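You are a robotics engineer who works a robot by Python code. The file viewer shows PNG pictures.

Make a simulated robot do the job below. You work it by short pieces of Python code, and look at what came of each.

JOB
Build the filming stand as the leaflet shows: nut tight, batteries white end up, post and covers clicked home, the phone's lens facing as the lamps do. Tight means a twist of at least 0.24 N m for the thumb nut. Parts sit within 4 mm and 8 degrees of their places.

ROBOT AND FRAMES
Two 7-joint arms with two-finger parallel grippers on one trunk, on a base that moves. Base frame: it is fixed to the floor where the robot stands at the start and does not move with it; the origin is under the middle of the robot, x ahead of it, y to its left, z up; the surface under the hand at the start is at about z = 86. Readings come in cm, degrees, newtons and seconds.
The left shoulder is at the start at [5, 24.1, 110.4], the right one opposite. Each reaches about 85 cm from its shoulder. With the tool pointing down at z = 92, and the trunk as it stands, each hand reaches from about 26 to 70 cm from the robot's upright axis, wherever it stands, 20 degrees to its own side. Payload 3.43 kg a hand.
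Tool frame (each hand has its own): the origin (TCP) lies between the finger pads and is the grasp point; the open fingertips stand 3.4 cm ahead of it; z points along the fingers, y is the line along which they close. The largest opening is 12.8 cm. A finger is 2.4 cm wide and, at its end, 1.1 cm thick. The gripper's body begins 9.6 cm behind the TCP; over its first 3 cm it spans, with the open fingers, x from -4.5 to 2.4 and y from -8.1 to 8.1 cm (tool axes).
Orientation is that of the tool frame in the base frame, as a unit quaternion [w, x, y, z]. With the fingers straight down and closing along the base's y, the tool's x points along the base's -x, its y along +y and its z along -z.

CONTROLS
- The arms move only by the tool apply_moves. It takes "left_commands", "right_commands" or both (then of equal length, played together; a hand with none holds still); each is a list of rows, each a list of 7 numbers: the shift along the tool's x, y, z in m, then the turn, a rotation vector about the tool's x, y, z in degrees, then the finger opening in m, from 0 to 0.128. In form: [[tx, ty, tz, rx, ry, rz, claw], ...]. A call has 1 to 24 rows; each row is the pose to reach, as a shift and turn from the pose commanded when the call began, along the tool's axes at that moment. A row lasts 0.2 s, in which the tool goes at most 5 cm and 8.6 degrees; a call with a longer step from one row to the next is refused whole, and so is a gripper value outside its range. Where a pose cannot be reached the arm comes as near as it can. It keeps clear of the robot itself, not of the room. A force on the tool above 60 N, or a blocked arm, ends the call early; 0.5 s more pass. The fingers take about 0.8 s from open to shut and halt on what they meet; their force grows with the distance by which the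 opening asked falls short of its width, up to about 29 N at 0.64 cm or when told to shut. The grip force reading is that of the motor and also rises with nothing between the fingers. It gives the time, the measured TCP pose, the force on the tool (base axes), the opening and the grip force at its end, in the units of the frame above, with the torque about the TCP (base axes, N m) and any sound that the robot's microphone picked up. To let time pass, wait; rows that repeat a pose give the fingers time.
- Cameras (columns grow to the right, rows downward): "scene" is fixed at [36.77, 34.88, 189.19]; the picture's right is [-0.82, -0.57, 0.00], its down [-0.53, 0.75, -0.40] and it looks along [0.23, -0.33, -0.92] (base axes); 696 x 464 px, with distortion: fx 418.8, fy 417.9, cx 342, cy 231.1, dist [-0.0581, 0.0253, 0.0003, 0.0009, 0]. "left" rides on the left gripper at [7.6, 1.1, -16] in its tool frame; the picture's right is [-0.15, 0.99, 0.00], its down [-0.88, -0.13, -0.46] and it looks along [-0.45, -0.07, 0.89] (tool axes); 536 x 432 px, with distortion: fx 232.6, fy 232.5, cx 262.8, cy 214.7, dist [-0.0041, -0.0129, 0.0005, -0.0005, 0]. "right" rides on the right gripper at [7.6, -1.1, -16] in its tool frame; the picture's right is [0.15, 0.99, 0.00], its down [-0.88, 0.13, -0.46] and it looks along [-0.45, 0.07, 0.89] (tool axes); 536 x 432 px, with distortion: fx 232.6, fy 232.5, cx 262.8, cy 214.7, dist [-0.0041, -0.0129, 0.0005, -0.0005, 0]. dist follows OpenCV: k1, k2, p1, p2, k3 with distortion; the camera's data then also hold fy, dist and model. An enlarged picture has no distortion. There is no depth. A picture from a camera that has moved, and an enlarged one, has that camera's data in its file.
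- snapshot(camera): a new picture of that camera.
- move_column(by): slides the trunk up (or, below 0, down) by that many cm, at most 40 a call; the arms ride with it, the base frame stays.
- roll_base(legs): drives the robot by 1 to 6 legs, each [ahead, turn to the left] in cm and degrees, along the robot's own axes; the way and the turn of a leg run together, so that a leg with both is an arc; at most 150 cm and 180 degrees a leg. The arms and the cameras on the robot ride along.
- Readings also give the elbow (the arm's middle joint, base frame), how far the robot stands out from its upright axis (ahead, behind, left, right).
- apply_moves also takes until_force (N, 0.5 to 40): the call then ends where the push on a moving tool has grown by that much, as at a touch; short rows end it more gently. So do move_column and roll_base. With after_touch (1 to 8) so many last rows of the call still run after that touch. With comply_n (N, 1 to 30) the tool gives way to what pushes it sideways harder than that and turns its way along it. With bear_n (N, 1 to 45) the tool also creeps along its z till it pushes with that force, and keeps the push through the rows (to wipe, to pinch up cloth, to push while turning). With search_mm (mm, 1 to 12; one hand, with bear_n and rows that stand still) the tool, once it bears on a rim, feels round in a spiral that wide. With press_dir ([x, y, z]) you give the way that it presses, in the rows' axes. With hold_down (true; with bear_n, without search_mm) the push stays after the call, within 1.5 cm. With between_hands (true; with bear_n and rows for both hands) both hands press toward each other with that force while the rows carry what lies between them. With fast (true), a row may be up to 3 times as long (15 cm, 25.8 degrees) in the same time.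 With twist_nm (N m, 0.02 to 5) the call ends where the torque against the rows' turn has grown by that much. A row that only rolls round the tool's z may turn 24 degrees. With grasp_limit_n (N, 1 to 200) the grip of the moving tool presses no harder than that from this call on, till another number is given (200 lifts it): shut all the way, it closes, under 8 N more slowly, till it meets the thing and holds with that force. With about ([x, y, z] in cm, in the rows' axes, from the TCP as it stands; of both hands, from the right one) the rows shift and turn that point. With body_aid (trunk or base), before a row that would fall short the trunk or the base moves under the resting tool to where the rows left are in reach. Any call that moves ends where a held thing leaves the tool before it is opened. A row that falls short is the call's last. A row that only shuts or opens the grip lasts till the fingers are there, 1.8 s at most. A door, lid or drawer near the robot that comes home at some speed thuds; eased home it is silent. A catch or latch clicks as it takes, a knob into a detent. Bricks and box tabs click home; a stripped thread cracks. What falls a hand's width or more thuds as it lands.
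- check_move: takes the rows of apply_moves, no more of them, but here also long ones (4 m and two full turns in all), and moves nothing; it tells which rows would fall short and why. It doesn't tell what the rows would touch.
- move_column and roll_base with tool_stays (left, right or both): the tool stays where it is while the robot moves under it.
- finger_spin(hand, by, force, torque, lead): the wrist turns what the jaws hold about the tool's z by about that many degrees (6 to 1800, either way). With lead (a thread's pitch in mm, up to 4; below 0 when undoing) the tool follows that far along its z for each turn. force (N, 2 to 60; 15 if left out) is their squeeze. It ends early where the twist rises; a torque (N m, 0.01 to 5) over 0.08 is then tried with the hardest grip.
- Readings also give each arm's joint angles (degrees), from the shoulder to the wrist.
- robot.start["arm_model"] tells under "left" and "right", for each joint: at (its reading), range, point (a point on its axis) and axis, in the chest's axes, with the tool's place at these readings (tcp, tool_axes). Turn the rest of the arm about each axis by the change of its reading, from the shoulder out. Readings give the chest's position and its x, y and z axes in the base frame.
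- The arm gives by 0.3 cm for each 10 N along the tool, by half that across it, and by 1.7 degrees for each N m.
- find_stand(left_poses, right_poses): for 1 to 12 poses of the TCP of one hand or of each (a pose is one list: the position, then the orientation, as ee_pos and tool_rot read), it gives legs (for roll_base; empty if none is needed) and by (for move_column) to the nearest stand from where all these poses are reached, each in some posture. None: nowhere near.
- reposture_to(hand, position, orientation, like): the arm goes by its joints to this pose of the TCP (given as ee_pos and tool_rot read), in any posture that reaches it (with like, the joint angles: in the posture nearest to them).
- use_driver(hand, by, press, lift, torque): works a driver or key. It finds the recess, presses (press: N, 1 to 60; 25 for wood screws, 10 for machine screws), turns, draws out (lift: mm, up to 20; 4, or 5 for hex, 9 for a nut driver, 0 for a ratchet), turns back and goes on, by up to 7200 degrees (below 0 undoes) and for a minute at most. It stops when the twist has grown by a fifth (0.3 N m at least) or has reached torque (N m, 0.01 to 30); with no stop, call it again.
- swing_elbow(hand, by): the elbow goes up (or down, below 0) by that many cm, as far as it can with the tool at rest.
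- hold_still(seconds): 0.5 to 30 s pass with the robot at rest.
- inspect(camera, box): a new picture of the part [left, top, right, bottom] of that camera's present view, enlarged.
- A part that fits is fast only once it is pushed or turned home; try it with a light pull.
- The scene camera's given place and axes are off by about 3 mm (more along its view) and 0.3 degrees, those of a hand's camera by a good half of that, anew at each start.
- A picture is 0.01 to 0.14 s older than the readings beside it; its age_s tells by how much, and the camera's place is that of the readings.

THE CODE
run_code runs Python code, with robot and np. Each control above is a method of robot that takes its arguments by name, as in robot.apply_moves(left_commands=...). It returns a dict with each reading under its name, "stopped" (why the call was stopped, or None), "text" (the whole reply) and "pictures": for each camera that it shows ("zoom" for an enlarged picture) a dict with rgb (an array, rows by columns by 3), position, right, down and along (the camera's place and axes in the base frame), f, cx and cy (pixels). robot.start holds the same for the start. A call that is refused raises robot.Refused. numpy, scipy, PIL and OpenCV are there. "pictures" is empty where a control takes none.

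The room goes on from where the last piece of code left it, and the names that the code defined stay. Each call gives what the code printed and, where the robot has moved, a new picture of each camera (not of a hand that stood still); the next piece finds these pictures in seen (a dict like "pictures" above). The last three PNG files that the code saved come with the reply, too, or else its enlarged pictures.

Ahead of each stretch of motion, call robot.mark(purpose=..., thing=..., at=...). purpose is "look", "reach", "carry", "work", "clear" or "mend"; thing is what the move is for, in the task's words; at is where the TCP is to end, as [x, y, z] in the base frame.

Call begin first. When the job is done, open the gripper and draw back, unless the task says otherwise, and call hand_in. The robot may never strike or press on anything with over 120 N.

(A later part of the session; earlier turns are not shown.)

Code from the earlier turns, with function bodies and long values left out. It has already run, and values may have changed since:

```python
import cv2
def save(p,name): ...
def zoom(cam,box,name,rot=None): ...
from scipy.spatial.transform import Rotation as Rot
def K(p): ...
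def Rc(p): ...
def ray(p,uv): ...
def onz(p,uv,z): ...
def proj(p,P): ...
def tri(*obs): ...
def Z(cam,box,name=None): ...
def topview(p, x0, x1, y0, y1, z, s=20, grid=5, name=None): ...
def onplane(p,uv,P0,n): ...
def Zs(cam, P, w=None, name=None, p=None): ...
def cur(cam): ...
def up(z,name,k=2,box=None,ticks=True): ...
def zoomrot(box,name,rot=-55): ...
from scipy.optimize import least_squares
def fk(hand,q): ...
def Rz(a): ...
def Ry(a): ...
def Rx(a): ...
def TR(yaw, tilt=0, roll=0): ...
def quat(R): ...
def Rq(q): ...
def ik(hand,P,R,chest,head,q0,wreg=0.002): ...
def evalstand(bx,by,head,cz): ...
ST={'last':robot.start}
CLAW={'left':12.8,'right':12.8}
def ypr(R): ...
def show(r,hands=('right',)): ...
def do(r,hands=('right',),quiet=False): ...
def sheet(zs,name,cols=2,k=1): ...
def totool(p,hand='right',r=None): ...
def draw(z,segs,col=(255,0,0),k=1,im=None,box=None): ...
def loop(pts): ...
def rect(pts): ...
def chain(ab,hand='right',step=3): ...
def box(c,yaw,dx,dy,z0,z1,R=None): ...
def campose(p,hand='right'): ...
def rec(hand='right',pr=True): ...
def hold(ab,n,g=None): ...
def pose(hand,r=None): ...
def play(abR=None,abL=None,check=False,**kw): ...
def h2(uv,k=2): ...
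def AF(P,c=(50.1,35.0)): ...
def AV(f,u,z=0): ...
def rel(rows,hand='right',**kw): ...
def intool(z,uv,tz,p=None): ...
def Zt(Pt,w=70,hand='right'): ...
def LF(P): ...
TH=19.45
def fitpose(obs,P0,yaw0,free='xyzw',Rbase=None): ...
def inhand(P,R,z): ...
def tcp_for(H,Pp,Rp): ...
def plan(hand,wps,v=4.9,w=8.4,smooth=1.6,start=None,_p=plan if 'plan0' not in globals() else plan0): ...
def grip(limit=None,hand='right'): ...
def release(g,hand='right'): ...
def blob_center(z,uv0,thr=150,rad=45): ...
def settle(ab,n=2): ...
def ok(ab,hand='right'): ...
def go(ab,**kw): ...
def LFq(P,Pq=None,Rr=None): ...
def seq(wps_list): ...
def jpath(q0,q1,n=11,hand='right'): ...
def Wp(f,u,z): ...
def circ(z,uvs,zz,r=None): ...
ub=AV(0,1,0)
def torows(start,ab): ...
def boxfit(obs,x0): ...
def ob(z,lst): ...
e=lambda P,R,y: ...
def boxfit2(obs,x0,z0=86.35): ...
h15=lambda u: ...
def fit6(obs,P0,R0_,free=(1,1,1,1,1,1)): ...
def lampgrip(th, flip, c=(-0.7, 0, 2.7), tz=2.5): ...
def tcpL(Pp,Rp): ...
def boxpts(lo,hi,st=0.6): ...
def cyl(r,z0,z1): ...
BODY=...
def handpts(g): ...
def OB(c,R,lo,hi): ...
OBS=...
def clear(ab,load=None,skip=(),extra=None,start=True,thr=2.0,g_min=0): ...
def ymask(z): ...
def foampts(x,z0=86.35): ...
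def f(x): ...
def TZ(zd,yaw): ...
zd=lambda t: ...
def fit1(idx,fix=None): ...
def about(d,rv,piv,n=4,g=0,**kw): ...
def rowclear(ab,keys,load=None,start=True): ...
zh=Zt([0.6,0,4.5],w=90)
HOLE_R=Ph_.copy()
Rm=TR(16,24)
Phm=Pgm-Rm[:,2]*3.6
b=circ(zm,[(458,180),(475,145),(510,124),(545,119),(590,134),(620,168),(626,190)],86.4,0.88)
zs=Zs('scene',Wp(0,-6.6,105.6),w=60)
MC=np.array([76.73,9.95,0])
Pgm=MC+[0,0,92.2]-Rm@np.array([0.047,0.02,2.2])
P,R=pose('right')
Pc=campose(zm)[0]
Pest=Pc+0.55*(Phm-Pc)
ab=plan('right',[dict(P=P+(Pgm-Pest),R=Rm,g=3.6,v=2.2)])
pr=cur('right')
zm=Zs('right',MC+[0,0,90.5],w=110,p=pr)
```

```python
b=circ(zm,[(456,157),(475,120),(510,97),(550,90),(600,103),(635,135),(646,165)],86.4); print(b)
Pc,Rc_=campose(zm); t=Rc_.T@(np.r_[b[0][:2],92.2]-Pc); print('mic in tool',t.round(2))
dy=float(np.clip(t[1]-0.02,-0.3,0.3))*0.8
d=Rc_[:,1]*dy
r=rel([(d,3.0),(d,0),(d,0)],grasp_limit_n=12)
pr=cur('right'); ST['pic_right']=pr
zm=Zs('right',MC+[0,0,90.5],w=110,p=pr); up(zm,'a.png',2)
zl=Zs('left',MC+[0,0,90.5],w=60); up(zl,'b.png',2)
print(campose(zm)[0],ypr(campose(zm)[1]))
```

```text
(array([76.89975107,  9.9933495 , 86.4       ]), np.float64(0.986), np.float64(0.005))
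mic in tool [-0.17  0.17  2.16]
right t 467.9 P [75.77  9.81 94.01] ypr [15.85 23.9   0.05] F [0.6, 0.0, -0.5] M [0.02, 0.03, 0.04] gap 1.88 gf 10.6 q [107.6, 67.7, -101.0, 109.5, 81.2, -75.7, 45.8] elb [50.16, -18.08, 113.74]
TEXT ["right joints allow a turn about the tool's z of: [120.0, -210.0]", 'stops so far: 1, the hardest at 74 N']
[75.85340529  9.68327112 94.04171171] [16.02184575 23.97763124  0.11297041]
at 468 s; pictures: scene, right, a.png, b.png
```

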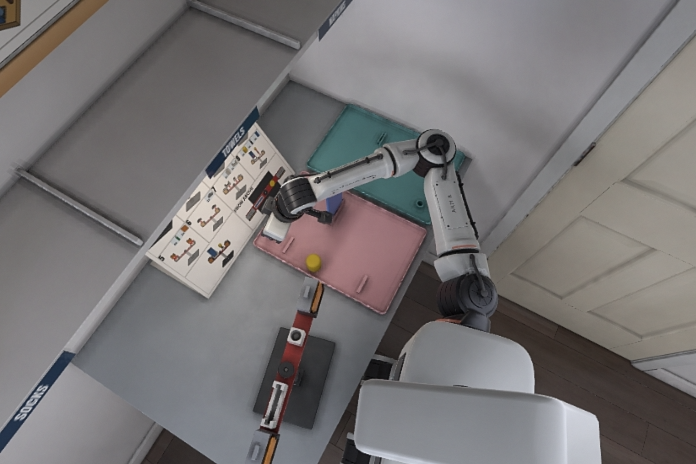

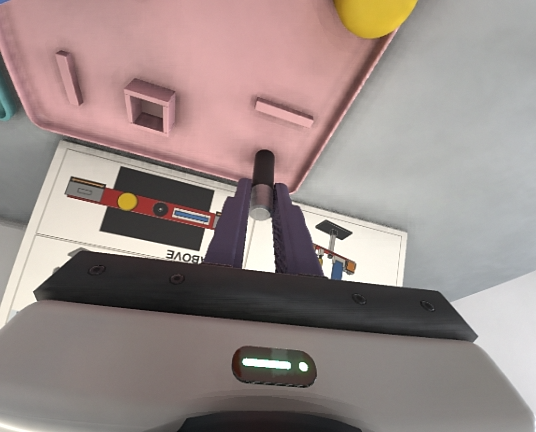

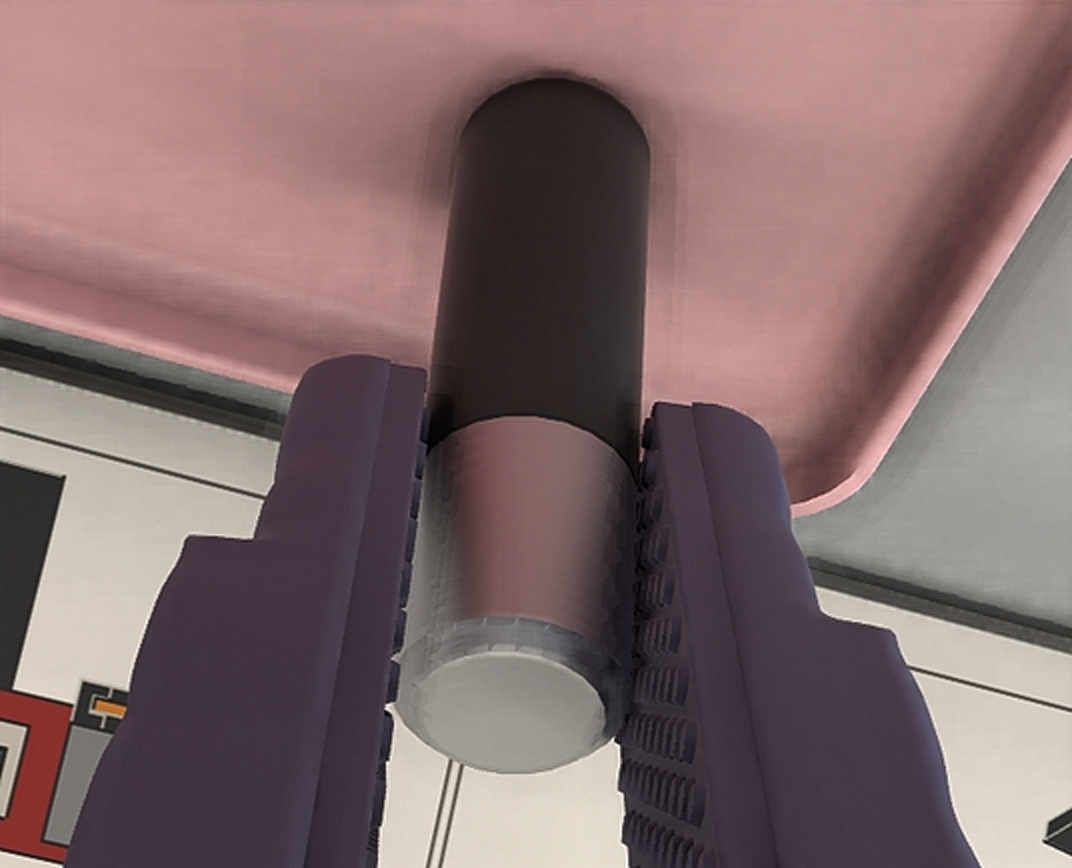

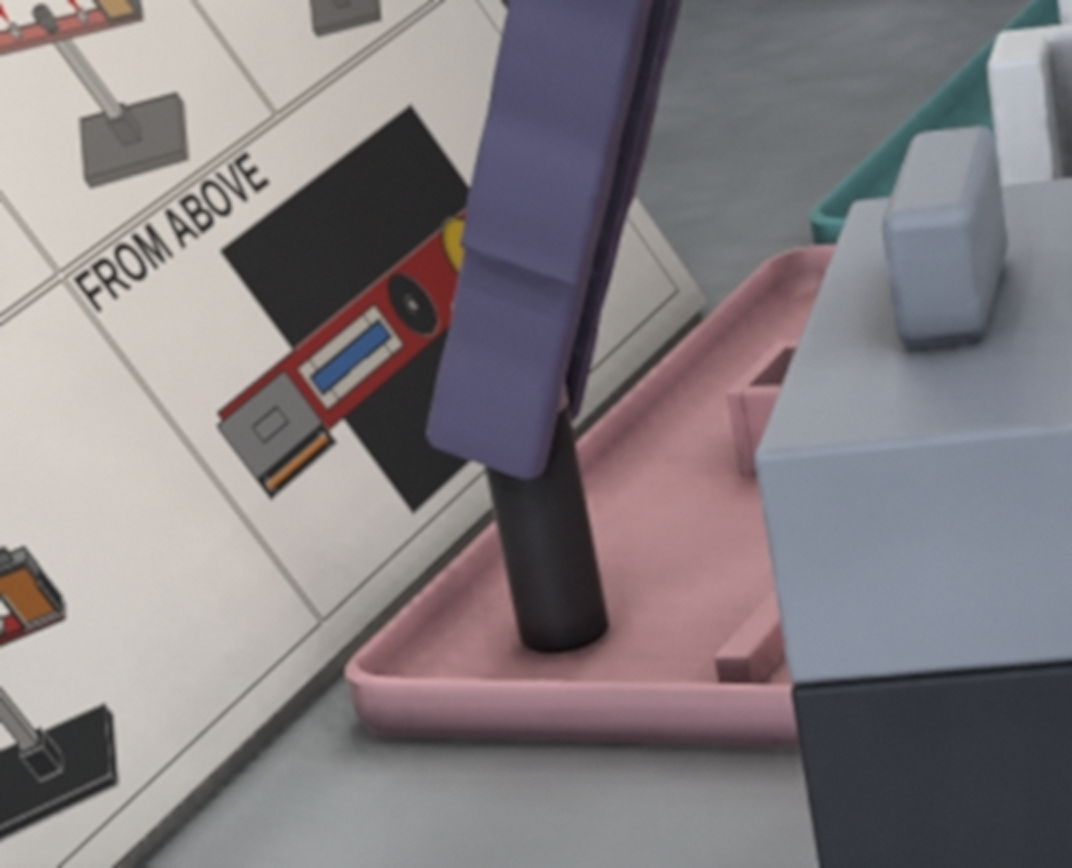

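```python
b=circ(zm,[(461,140),(480,106),(515,84),(555,78),(600,90),(637,122),(650,155)],86.4); print(b)
print(circ(zm,[(428,458),(455,431),(490,418),(535,416),(580,430),(612,452),(630,470)],91.35))
Hm=inhand(np.r_[b[0][:2],86.35],Rz(16),zm); print(Hm[0].round(2))
th=np.linspace(0,2*np.pi,12,endpoint=False)
LOADM=np.array([[np.cos(t),np.sin(t),z] for t in th for z in np.linspace(0,7.4,12)])@Hm[1].T+Hm[0]
HOLE=Wp(0.0,-6.9,0)
Pt,Rt=tcp_for(Hm,HOLE+[0,0,106.9],Rz(TH)); print(Pt,AF(Pt),ypr(Rt))
P,R=pose('right')
ab=plan('right',[dict(P=P+[-0.4,0,2.2],v=2.5),dict(P=P+[-5.0,0.5,8.5]),dict(P=Wp(7.5,-20,112),R=Rt),dict(P=Wp(6.0,-8.5,116.3)),dict(P=Pt+AV(1.5,0,1.5),v=4),dict(P=Pt,v=2)])
ab=[(p_,r_,1.9) for p_,r_,g in ab]
CL=CLAW['right']; CLAW['right']=1.9
rowclear(ab,['lampR','holder','shelf'],load=LOADM)
c=clear(ab,load=LOADM,skip=('mic','table'),thr=3.5)
CLAW['right']=CL
print(ok(ab))
```

```text
(array([76.75565833,  9.94504103, 86.4       ]), np.float64(0.979), np.float64(0.008))
(array([76.66346161,  9.91097971, 91.35      ]), np.float64(0.963), np.float64(0.02))
[ 2.27 -0.01  7.41]
[ 51.51272522  28.17817539 114.59171171] [ -0.94  -6.9  114.59] [19.47184575 23.97763124  0.11297041]
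0 [ 15.82 -32.3   94.01] [16. 24.  0.] 1.9 {'lampR': [14.3, 8.3, 21.4], 'holder': [22.9, 16.6, 28.7], 'shelf': [25.7, 8.4, 35.3]}
1 [ 15.69 -32.26  94.7 ] [16. 24.  0.] 1.9 {'lampR': [14.2, 8.1, 21.0], 'holder': [22.8, 16.6, 28.4], 'shelf': [25.0, 8.0, 34.6]}
2 [ 14.72 -31.81  97.04] [16. 24.  0.] 1.9 {'lampR': [13.2, 7.2, 19.3], 'holder': [22.0, 16.1, 27.0], 'shelf': [22.7, 7.4, 32.2]}
3 [ 12.66 -30.73 100.46] [16. 24.  0.] 1.9 {'lampR': [11.1, 6.1, 16.5], 'holder': [20.5, 15.1, 24.6], 'shelf': [19.7, 8.1, 28.8]}
4 [ 10.82 -28.61 103.8 ] [16. 24.  0.] 1.9 {'lampR': [9.1, 5.4, 13.6], 'holder': [18.5, 13.7, 21.8], 'shelf': [17.2, 8.8, 25.6]}
5 [  9.55 -25.54 106.83] [18. 24.  0.] 1.9 {'lampR': [7.3, 6.9, 10.6], 'holder': [16.0, 12.8, 18.5], 'shelf': [15.4, 9.5, 22.9]}
6 [  8.37 -22.33 109.8 ] [19. 24.  0.] 1.9 {'lampR': [6.0, 9.6, 7.8], 'holder': [13.3, 13.2, 15.1], 'shelf': [14.2, 10.3, 20.5]}
7 [  7.43 -18.75 112.26] [19. 24.  0.] 1.9 {'lampR': [6.0, 12.0, 6.0], 'holder': [10.8, 14.5, 11.5], 'shelf': [14.0, 10.9, 18.8]}
8 [  6.8  -14.65 114.  ] [19. 24.  0.] 1.9 {'lampR': [6.1, 13.7, 5.3], 'holder': [8.4, 16.0, 8.0], 'shelf': [14.6, 11.6, 18.0]}
9 [  6.07 -10.62 115.48] [19. 24.  0.] 1.9 {'lampR': [6.2, 15.2, 4.7], 'holder': [7.8, 17.5, 5.4], 'shelf': [15.5, 12.7, 17.8]}
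10 [  3.96  -8.06 116.16] [19. 24.  0.] 1.9 {'lampR': [5.5, 15.8, 4.1], 'holder': [7.3, 18.2, 3.6], 'shelf': [17.8, 15.2, 19.1]}
11 [  1.05  -7.14 115.81] [19. 24.  0.] 1.9 {'lampR': [4.8, 15.7, 3.6], 'holder': [6.4, 18.2, 2.3], 'shelf': [20.7, 18.3, 21.6]}
12 [ -0.54  -6.9  114.99] [19. 24.  0.] 1.9 {'lampR': [4.3, 15.2, 3.8], 'holder': [5.5, 17.8, 1.5], 'shelf': [22.5, 20.0, 23.4]}
13 [ -0.94  -6.9  114.59] [19. 24.  0.] 1.9 {'lampR': [4.0, 15.0, 3.8], 'holder': [5.1, 17.5, 1.1], 'shelf': [23.0, 20.4, 23.9]}
clearance [(1.1, 'holder', 'load', 'row 13.00'), (3.48, 'lampR', 'load', 'row 10.50')]
True
at 468 s; pictures: scene
```

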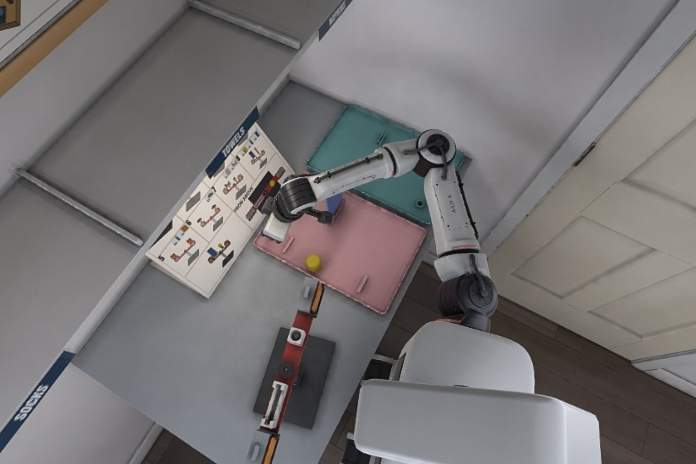

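```python
ab=[(p_,r_,0) for p_,r_,g in ab]
robot.mark(purpose='carry',thing='microphone',at=[float(x) for x in Pt-[0,0,3.3]])
r=go(settle(ab,2))
pr=cur('right'); ST['pic_right']=pr
zm=Zs('right',HOLE+[0,0,107.5],w=90,p=pr); up(zm,'a.png',2)
zl=Zs('left',HOLE+[0,0,108],w=60); up(zl,'b.png',2)
Pc,Rc_=campose(zm); print(Pt,Pc,ypr(Rc_)); Pm_,Rm_=Pc+Rc_@Hm[0],Rc_@Hm[1]; print(AF(Pm_),Rot.from_matrix(Rm_).as_euler('ZYX',degrees=True))
```

```text
right t 471.0 P [ 51.62  28.08 114.83] ypr [18.96 23.94  0.45] F [0.3, 0.3, -0.3] M [-0.01, 0.01, 0.01] gap 1.88 gf 10.3 q [135.3, 31.3, -81.6, 115.1, 115.1, -98.7, 86.9] elb [51.46, -3.28, 129.79]
TEXT ["right joints allow a turn about the tool's z of: [100.0, -260.0]", 'stops so far: 1, the hardest at 74 N']
[ 51.51272522  28.17817539 114.59171171] [ 51.7303677   28.20222026 114.92330359] [19.06180412 24.09901503  0.28753761]
[  0.23  -6.93 107.23] [19.11089909 -0.12142167  0.15939875]
at 471 s; pictures: scene, right, a.png, b.png
```

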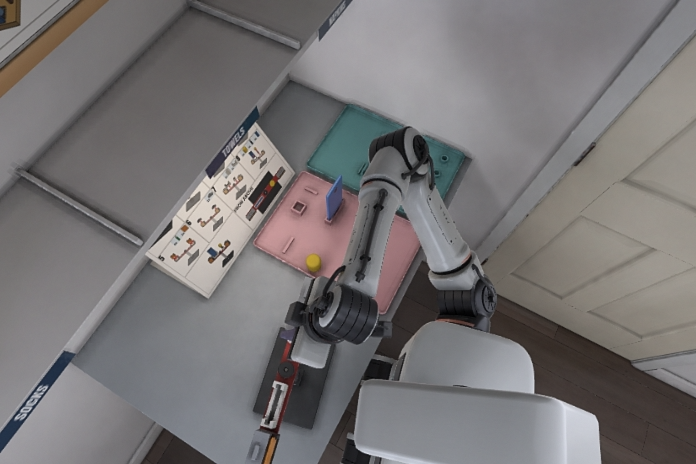

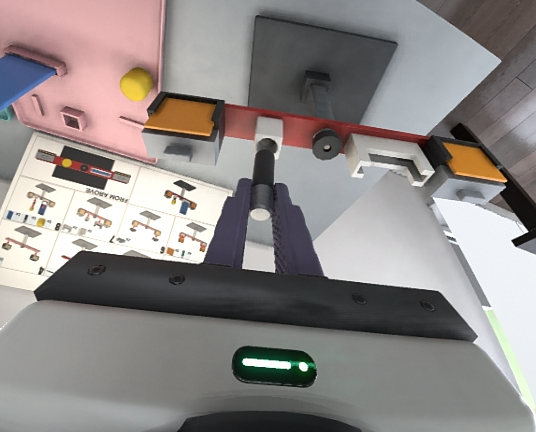

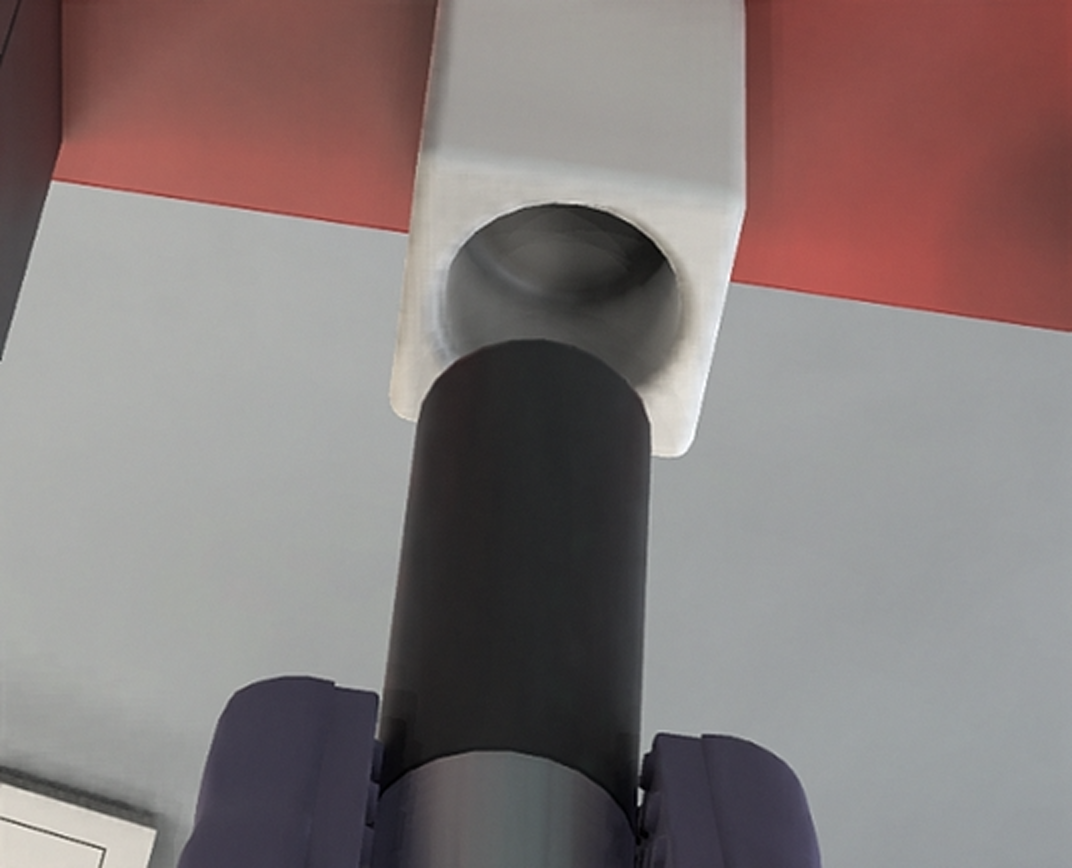

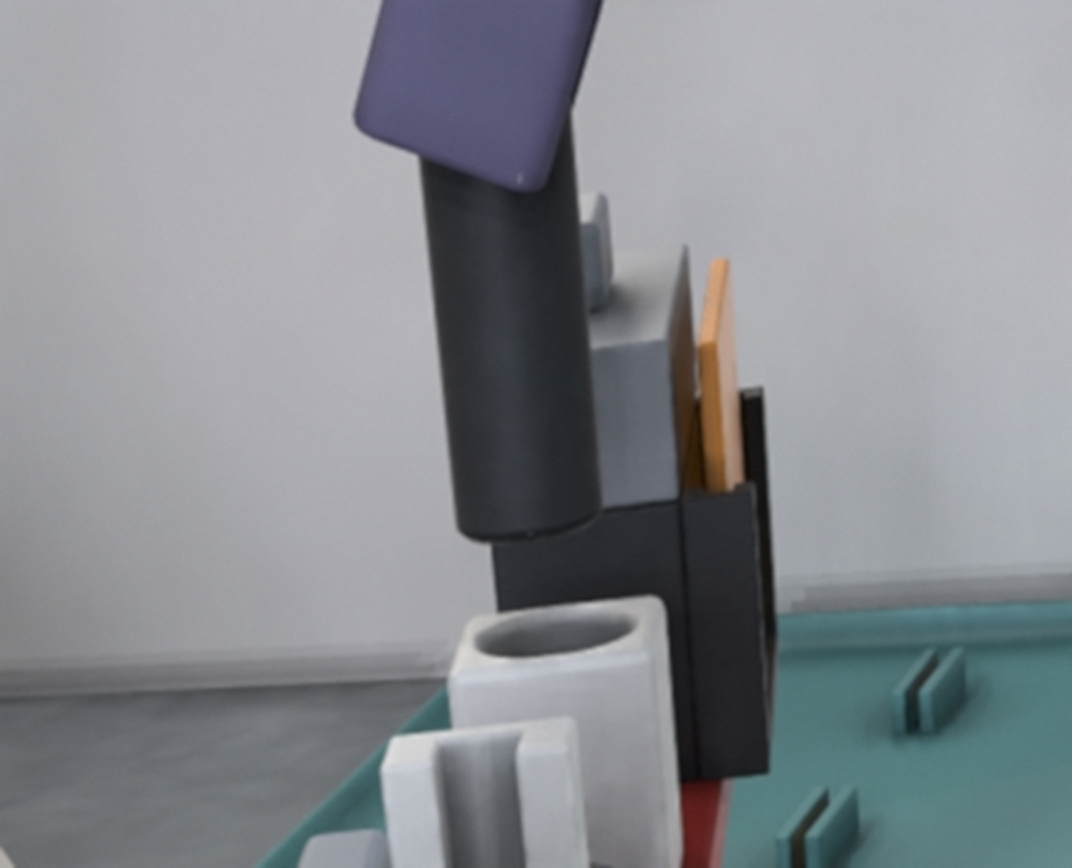

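```python
ft=circ(zm,[(420,410),(440,374),(478,349),(530,339),(585,351),(630,383),(650,425)],Pm_[2]+0.05); print('foot',AF(ft[0]),ft[1:])
for zz in (105.55,105.7):
    ho=circ(zm,[(450,268),(475,232),(515,209),(560,203),(610,213),(655,240),(678,280)],zz); print('hole',AF(ho[0]),ho[1:])
    tc=[onz(zm,h2(u),zz) for u in [(421,148),(747,192),(692,462),(386,417)]]; print(rect(tc),AF(np.mean(tc,0)))
for nm,u,uu in [('mic l',(456,515),-6.7),('mic r',(601,505),-6.7),('mic l top',(421,160),-6.7),('mic r top',(571,120),-6.7),('hole l',(474,643),-6.6),('hole r',(636,623),-6.6),('hold l',(449,680),-6.6+1.39),('hold r',(648,660),-6.6+1.39),('mic bot',(529,540),-6.7+1)]:
    print(nm,AF(onplane(zl,h2(u),Wp(0,uu,0),ub)))
```

```text
foot [  0.24  -6.94 107.28] (np.float64(0.994), np.float64(0.006))
hole [  0.13  -6.78 105.55] (np.float64(1.063), np.float64(0.01))
(array([ 52.5 ,  28.65, 105.55]), array([2.78, 2.84, 2.86, 2.78]), array([20.2, 20.4, 19. , 18.8]), 19.6) [  0.15  -6.79 105.55]
hole [  0.03  -6.79 105.7 ] (np.float64(1.055), np.float64(0.01))
(array([ 52.41,  28.6 , 105.7 ]), array([2.76, 2.82, 2.84, 2.76]), array([20.2, 20.4, 19. , 18.8]), 19.6) [  0.05  -6.8  105.7 ]
mic l [  1.21  -6.7  107.17]
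mic r [ -0.73  -6.7  107.08]
mic l top [  1.2   -6.7  111.35]
mic r top [ -0.74  -6.7  111.57]
hole l [  1.13  -6.6  105.58]
hole r [ -1.08  -6.6  105.6 ]
hold l [  1.35  -5.21 105.51]
hold r [ -1.31  -5.21 105.48]
mic bot [  0.17  -5.7  106.99]
at 471 s; pictures: none, as the robot has not moved
```

```python
d=AV(-0.10,0.13,-0.8)
r=rel([(d*0.6,0),(d,0),(d,0)])
pr=cur('right'); ST['pic_right']=pr
zm=Zs('right',HOLE+[0,0,106],w=70,p=pr); up(zm,'a.png',2)
zl=Zs('left',HOLE+[0,0,106.5],w=40); up(zl,'b.png',2)
Pc,Rc_=campose(zm); Pm_,Rm_=Pc+Rc_@Hm[0],Rc_@Hm[1]; print(AF(Pm_),Rot.from_matrix(Rm_).as_euler('ZYX',degrees=True))
```

```text
right t 471.7 P [ 51.36  28.23 113.92] ypr [19.1  23.96  0.42] F [0.2, 0.2, -0.2] M [-0.01, 0.02, 0.01] gap 1.88 gf 10.6 q [134.8, 31.3, -81.9, 116.7, 114.6, -97.9, 88.1] elb [51.53, -3.07, 129.76]
TEXT ["right joints allow a turn about the tool's z of: [100.0, -260.0]", 'stops so far: 1, the hardest at 74 N']
[ -0.09  -6.9  106.32] [19.13676938 -0.05933001  0.08665308]
at 472 s; pictures: scene, right, a.png, b.png
```

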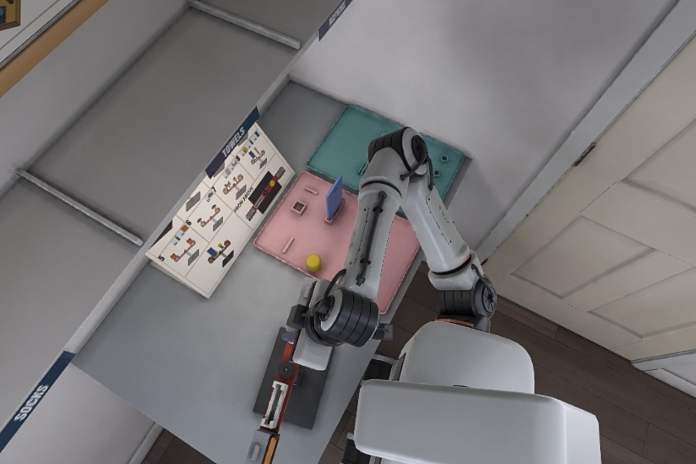

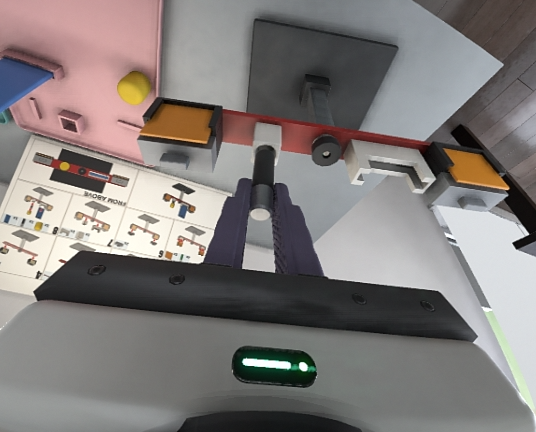

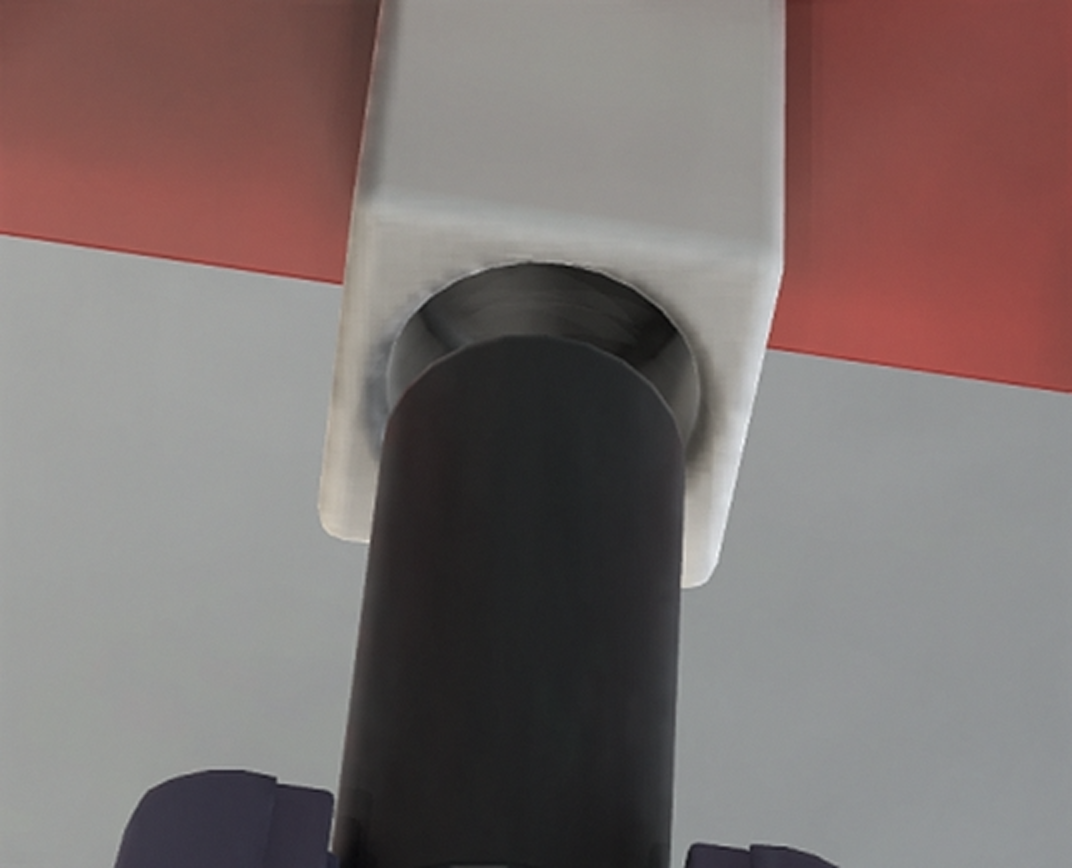

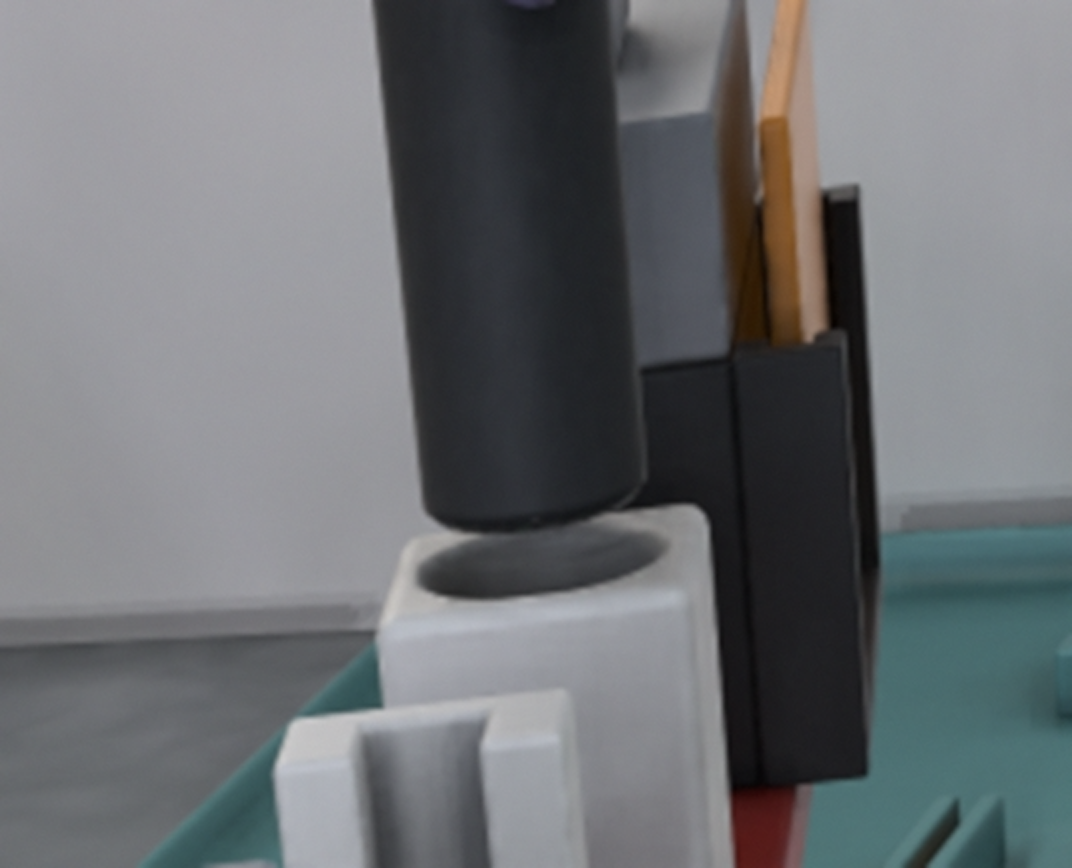

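```python
ft=circ(zm,[(388,420),(412,380),(460,348),(530,334),(600,348),(655,388),(682,435)],Pm_[2]+0.05); print('foot',AF(ft[0]),ft[1:])
for zz in (105.6,105.72):
    ho=circ(zm,[(393,345),(425,298),(480,270),(540,262),(605,274),(660,308),(694,360)],zz); print('hole',AF(ho[0]),ho[1:])
for nm,u,uu in [('mic l',(421,495),-6.6),('mic r',(647,470),-6.6),('hole l',(416,575),-6.6),('hole r',(670,543),-6.6)]:
    print(nm,AF(onplane(zl,h2(u),Wp(0,uu,0),ub)))
```

```text
foot [ -0.08  -6.9  106.37] (np.float64(0.996), np.float64(0.004))
hole [ -0.03  -6.88 105.6 ] (np.float64(1.067), np.float64(0.013))
hole [ -0.11  -6.88 105.72] (np.float64(1.06), np.float64(0.013))
mic l [  1.02  -6.6  106.24]
mic r [ -0.98  -6.6  106.23]
hole l [  1.14  -6.6  105.59]
hole r [ -1.13  -6.6  105.61]
at 472 s; pictures: none, as the robot has not moved
```

```python
d=AV(0.0,0.02,0)
rows=[(d+[0,0,-z],0) for z in (0.25,0.5,0.75,1.0,1.35,1.7,2.05,2.35,2.6,2.85,3.1)]
r=rel(rows,until_force=4)
pr=cur('right'); ST['pic_right']=pr
zm=Zs('right',HOLE+[0,0,106],w=70,p=pr); up(zm,'a.png',2)
zl=Zs('left',HOLE+[0,0,106.5],w=40); up(zl,'b.png',2)
Pc,Rc_=campose(zm); Pm_,Rm_=Pc+Rc_@Hm[0],Rc_@Hm[1]; print(AF(Pm_),Rot.from_matrix(Rm_).as_euler('ZYX',degrees=True))
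```

```text
right t 474.2 P [ 51.39  28.34 111.82] ypr [19.1  23.96  0.42] F [-0.6, 0.3, 0.8] M [0.0, -0.04, -0.01] gap 1.88 gf 10.5 q [133.7, 31.6, -83.8, 120.4, 112.9, -95.0, 90.4] elb [52.08, -2.97, 129.44]
STOPPED stopped in row 10 (right hand): the force on the tool changed by as much as was asked; the commanded pose now lies on the row's line, as far along as the tool got
TEXT ["right joints allow a turn about the tool's z of: [100.0, -260.0]", 'stops so far: 1, the hardest at 74 N', "stopped in row 10 (right hand): the force on the tool changed by as much as was asked; the commanded pose now lies on the row's line, as far along as the tool got"]
[ -0.01  -6.71 104.1 ] [19.10608519 -0.10934152  0.07707153]
at 474 s; pictures: scene, right, a.png, b.png
```

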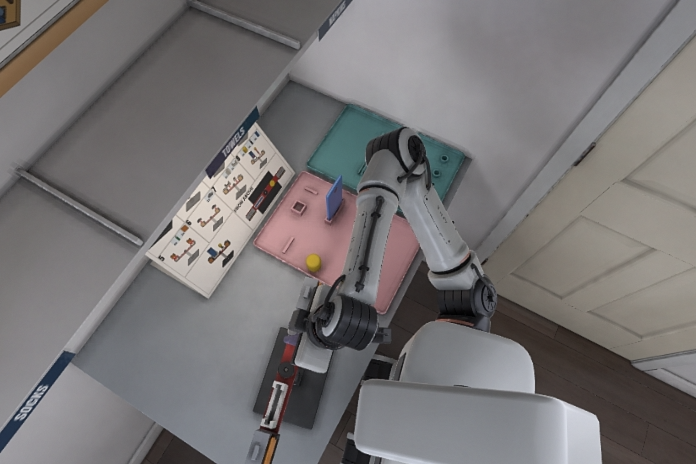

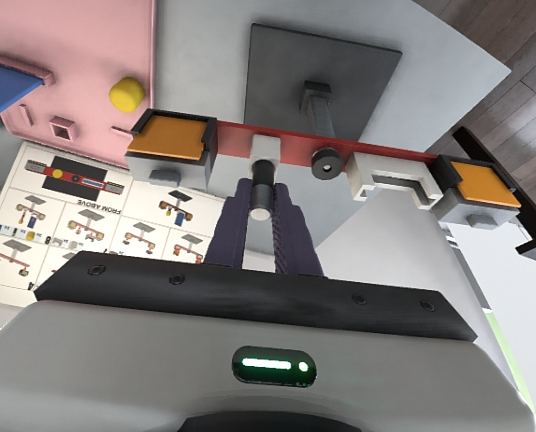

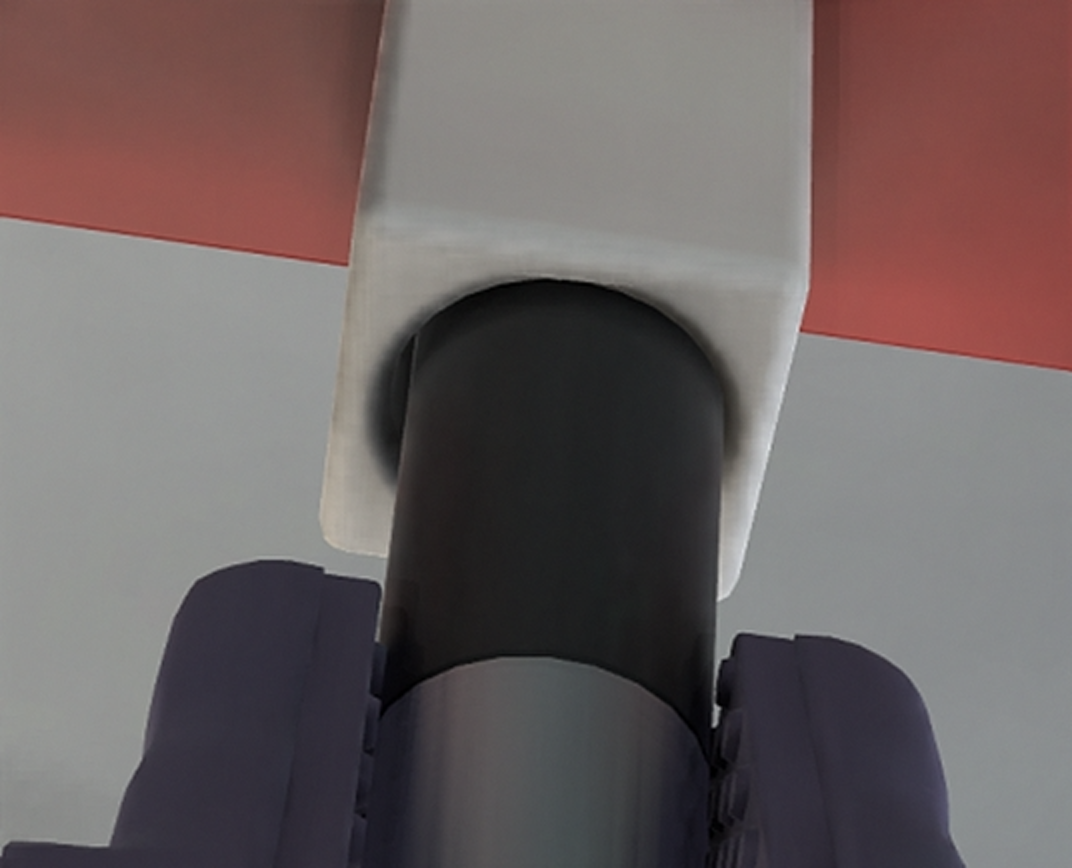

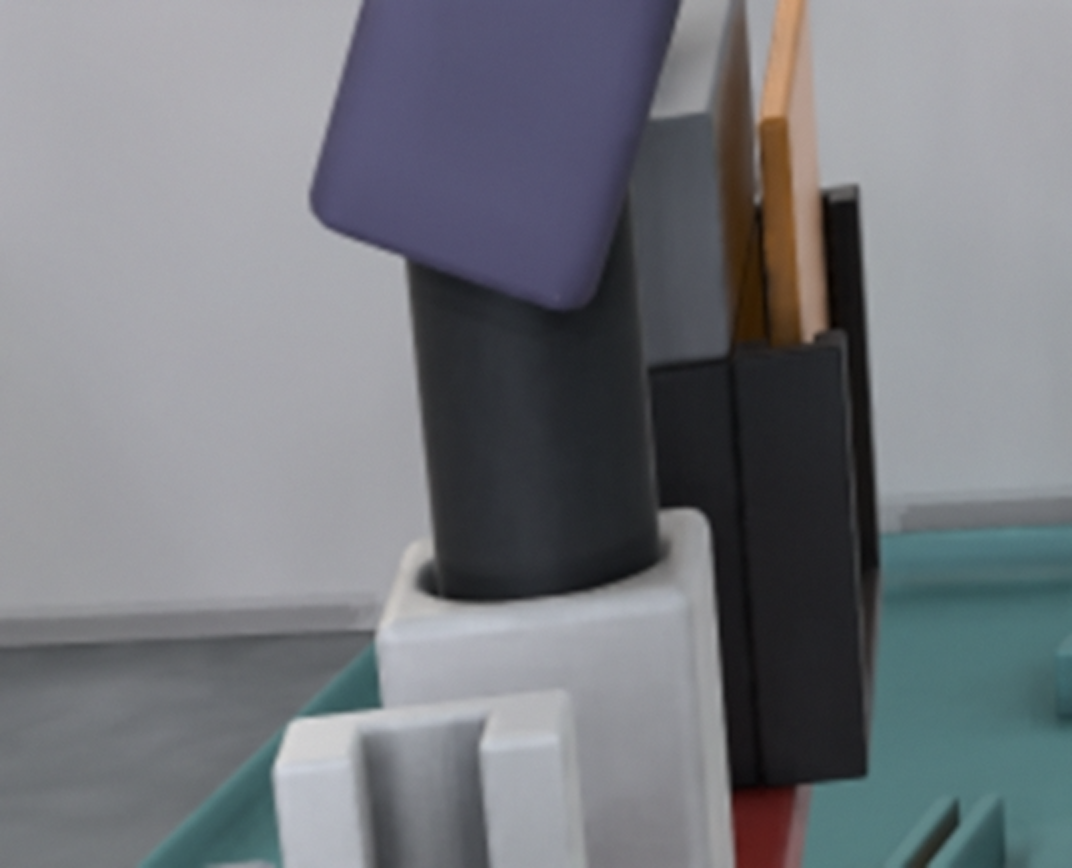

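```python
pts=[(398,600),(420,636),(460,665),(520,680),(580,670),(625,642),(648,605)]
for dep in (1.4,1.6,1.8,2.0):
    c=circ(zh,pts,HOLE_R[2]+3.5-dep); print(dep,AF(c[0]),c[1:])
c=circ(zh,[(393,577),(425,545),(470,527),(520,522),(575,533),(625,562),(652,595)],HOLE_R[2]+3.5); print('rim',AF(c[0]),c[1:])
zs=Zs('scene',[62.6,10,89],w=60); up(zs,'a.png',2)
zf=Zs('right',[62.6,10,89],w=70,p=pr); up(zf,'b.png',2)
```

```text
1.4 [ -0.04  -6.94 104.21] (np.float64(0.991), np.float64(0.01))
1.6 [  0.06  -6.92 104.01] (np.float64(1.002), np.float64(0.01))
1.8 [  0.17  -6.91 103.81] (np.float64(1.013), np.float64(0.01))
2.0 [  0.27  -6.9  103.61] (np.float64(1.024), np.float64(0.01))
rim [  0.    -6.97 105.61] (np.float64(1.065), np.float64(0.013))
at 474 s; pictures: a.png, b.png
```

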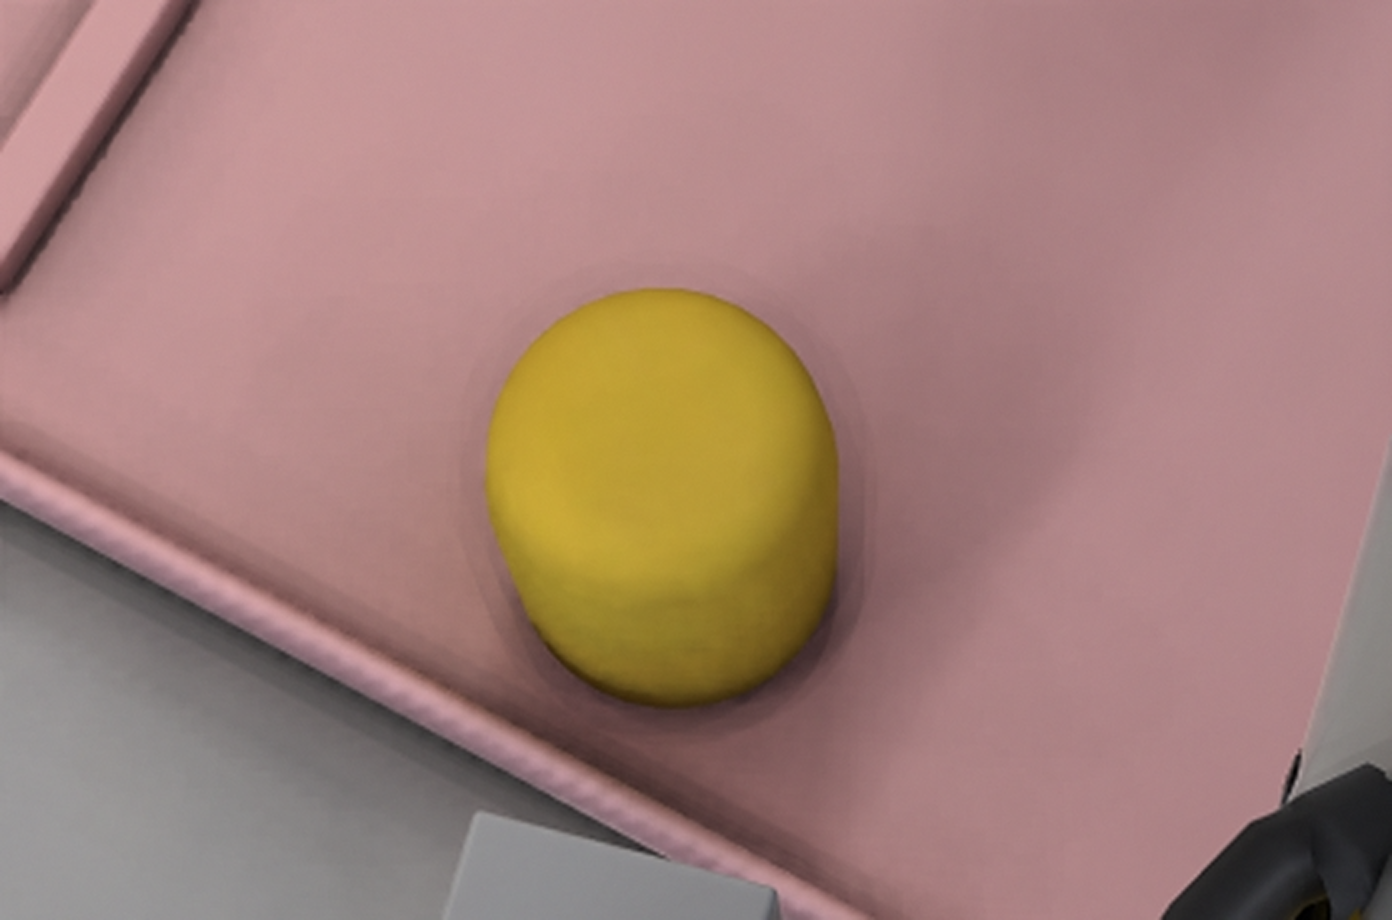

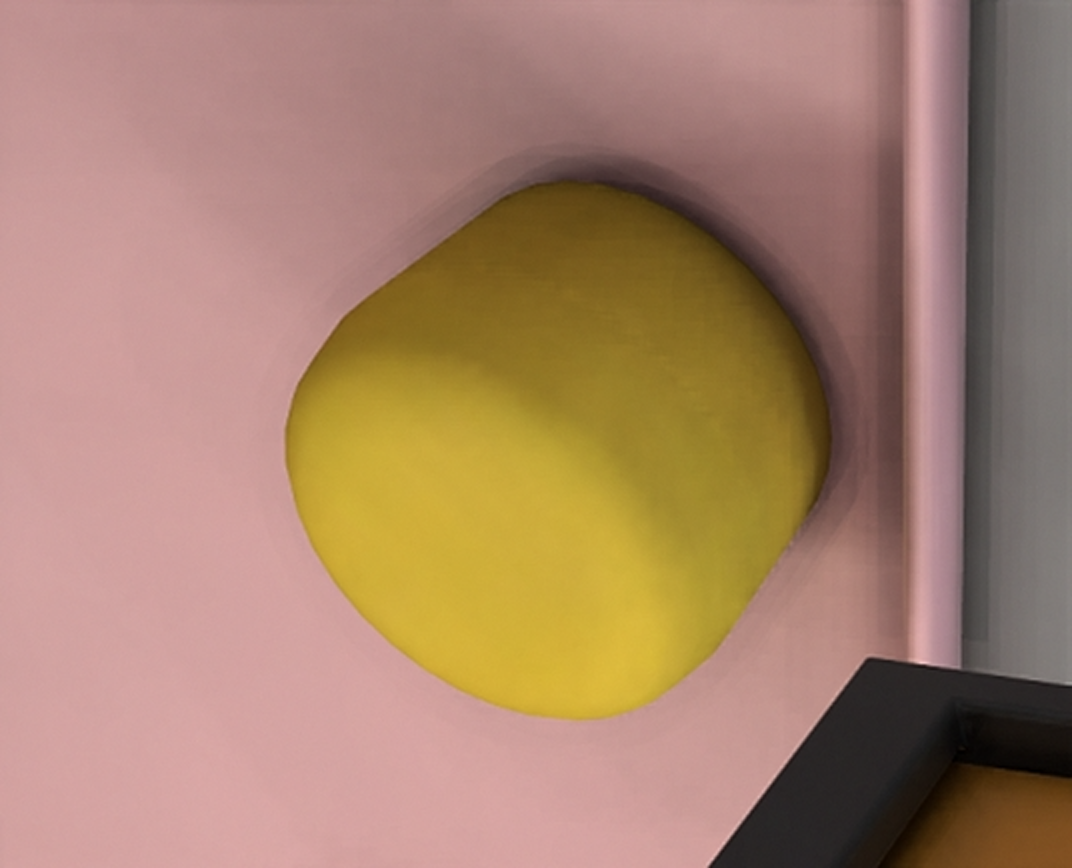

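```python
from scipy.spatial import ConvexHull
def fmodel(R_,H,rt,rb):
    pts=[]; th=np.linspace(0,2*np.pi,48,endpoint=False)
    prof=[(R_-rb+rb*np.sin(a_),rb-rb*np.cos(a_)) for a_ in np.linspace(0,np.pi/2,6)]+[(R_-rt+rt*np.cos(a_),H-rt+rt*np.sin(a_)) for a_ in np.linspace(0,np.pi/2,10)]
    return np.array([[rr*np.cos(t),rr*np.sin(t),zz] for rr,zz in prof for t in th])
def support(uv,dirs): return (uv@dirs.T).max(0)
DIRS=np.array([[np.cos(t),np.sin(t)] for t in np.linspace(0,2*np.pi,36,endpoint=False)])
def ypts(z):
    a=np.asarray(z['rgb']).astype(float); m=((a[...,1]-a[...,2])>0.42*a[...,1])&(a[...,0]>40)&(a[...,1]>0.68*a[...,0])
    n,lab,st,_=cv2.connectedComponentsWithStats(m.astype(np.uint8)); k=1+np.argmax(st[1:,4]); ys,xs=np.nonzero(lab==k); return np.c_[xs,ys].astype(float)
S=[support(ypts(z),DIRS)+0.5 for z in (zs,zf)]
def f(x):
    M=fmodel(*x[4:8]); return np.concatenate([support(proj(z,M+[x[2*i],x[2*i+1],86.35]),DIRS)-S[i] for i,z in enumerate((zs,zf))])
o=least_squares(f,[62.6,10,62.6,10,1.83,4.5,0.8,0.3]); print(o.x.round(2),np.sqrt((o.fun**2).mean())); FP=o.x[4:8]
```

```text
[62.64 10.45 62.64 10.22  1.87  5.08  0.97  1.24] 0.9249382398603239
at 474 s; pictures: none, as the robot has not moved
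```

```python
FC=np.array([62.62,10.1,0]); OBS['foam']=OB(FC,Rz(0),[-1.87,-1.87,86],[1.87,1.87,91.4])
OBS['mic']=OB(Wp(0,-6.75,0),Rz(TH),[-1.05,-1.2,104],[1.05,1.2,111.7])
def clr(P,R,g,keys,load=None):
    out={}
    for k in keys:
        c,Rr,lo,hi=OBS[k]; pt=np.vstack([handpts(g),BODY]+([load] if load is not None else [])); L=(pt@R.T+P-c)@Rr
        out[k]=round(float(np.linalg.norm(np.maximum(np.maximum(lo-L,L-hi),0),axis=1).min()),1)
    return out
for yaw in (-30,-20,-10,0,10,20):
    for tilt in (-5,0,8):
        R=TR(yaw,tilt); Pg=FC+[0,0,89.4]-R[:,2]*2.2
        print(yaw,tilt,clr(Pg,R,5.5,['lampR','bar','phone']),clr(Pg+[0,0,5],R,5.5,['lampR','bar','phone']),clr(Pg+[0,0,11],R,5.5,['lampR','bar','phone']))
```

```text
-30 -5 {'lampR': 2.1, 'bar': 5.3, 'phone': 5.5} {'lampR': 4.6, 'bar': 7.5, 'phone': 7.6} {'lampR': 7.3, 'bar': 7.0, 'phone': 8.9}
-30 0 {'lampR': 0.9, 'bar': 4.2, 'phone': 6.7} {'lampR': 3.4, 'bar': 6.9, 'phone': 8.5} {'lampR': 7.2, 'bar': 6.9, 'phone': 9.1}
-30 8 {'lampR': 0.4, 'bar': 2.9, 'phone': 8.4} {'lampR': 1.9, 'bar': 5.3, 'phone': 9.1} {'lampR': 5.7, 'bar': 6.6, 'phone': 9.1}
-20 -5 {'lampR': 3.0, 'bar': 5.7, 'phone': 4.4} {'lampR': 5.1, 'bar': 6.8, 'phone': 6.7} {'lampR': 6.6, 'bar': 6.4, 'phone': 8.4}
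-20 0 {'lampR': 2.3, 'bar': 4.4, 'phone': 5.5} {'lampR': 4.0, 'bar': 6.1, 'phone': 7.5} {'lampR': 6.4, 'bar': 6.2, 'phone': 8.6}
-20 8 {'lampR': 2.2, 'bar': 2.5, 'phone': 7.0} {'lampR': 2.7, 'bar': 4.6, 'phone': 8.7} {'lampR': 5.0, 'bar': 5.9, 'phone': 8.7}
-10 -5 {'lampR': 4.2, 'bar': 4.5, 'phone': 3.8} {'lampR': 4.8, 'bar': 6.1, 'phone': 6.2} {'lampR': 5.9, 'bar': 5.7, 'phone': 8.1}
-10 0 {'lampR': 3.6, 'bar': 3.3, 'phone': 4.5} {'lampR': 3.6, 'bar': 5.3, 'phone': 6.9} {'lampR': 5.7, 'bar': 5.6, 'phone': 8.3}
-10 8 {'lampR': 1.2, 'bar': 1.3, 'phone': 5.8} {'lampR': 1.6, 'bar': 3.9, 'phone': 7.9} {'lampR': 4.3, 'bar': 5.3, 'phone': 8.5}
0 -5 {'lampR': 3.5, 'bar': 3.2, 'phone': 3.9} {'lampR': 3.5, 'bar': 5.2, 'phone': 6.3} {'lampR': 5.4, 'bar': 5.2, 'phone': 8.1}
0 0 {'lampR': 2.3, 'bar': 2.0, 'phone': 4.1} {'lampR': 2.3, 'bar': 4.5, 'phone': 6.6} {'lampR': 4.9, 'bar': 5.1, 'phone': 8.1}
0 8 {'lampR': 0.0, 'bar': 0.3, 'phone': 4.9} {'lampR': 0.4, 'bar': 3.5, 'phone': 7.3} {'lampR': 3.8, 'bar': 4.9, 'phone': 8.2}
10 -5 {'lampR': 2.1, 'bar': 2.0, 'phone': 4.4} {'lampR': 2.1, 'bar': 4.5, 'phone': 6.7} {'lampR': 4.9, 'bar': 4.9, 'phone': 8.2}
10 0 {'lampR': 1.0, 'bar': 1.1, 'phone': 4.4} {'lampR': 1.0, 'bar': 4.0, 'phone': 6.8} {'lampR': 4.3, 'bar': 4.9, 'phone': 8.2}
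10 8 {'lampR': 0.4, 'bar': 0.6, 'phone': 4.4} {'lampR': 0.4, 'bar': 3.5, 'phone': 7.0} {'lampR': 3.7, 'bar': 4.8, 'phone': 8.2}
20 -5 {'lampR': 1.2, 'bar': 1.2, 'phone': 4.4} {'lampR': 1.2, 'bar': 4.2, 'phone': 6.9} {'lampR': 4.5, 'bar': 4.9, 'phone': 8.3}
20 0 {'lampR': 1.1, 'bar': 1.2, 'phone': 4.4} {'lampR': 1.1, 'bar': 4.0, 'phone': 6.8} {'lampR': 4.3, 'bar': 4.9, 'phone': 8.3}
20 8 {'lampR': 1.1, 'bar': 1.2, 'phone': 4.4} {'lampR': 1.1, 'bar': 3.6, 'phone': 6.8} {'lampR': 3.8, 'bar': 4.9, 'phone': 8.2}
at 474 s; pictures: none, as the robot has not moved
```

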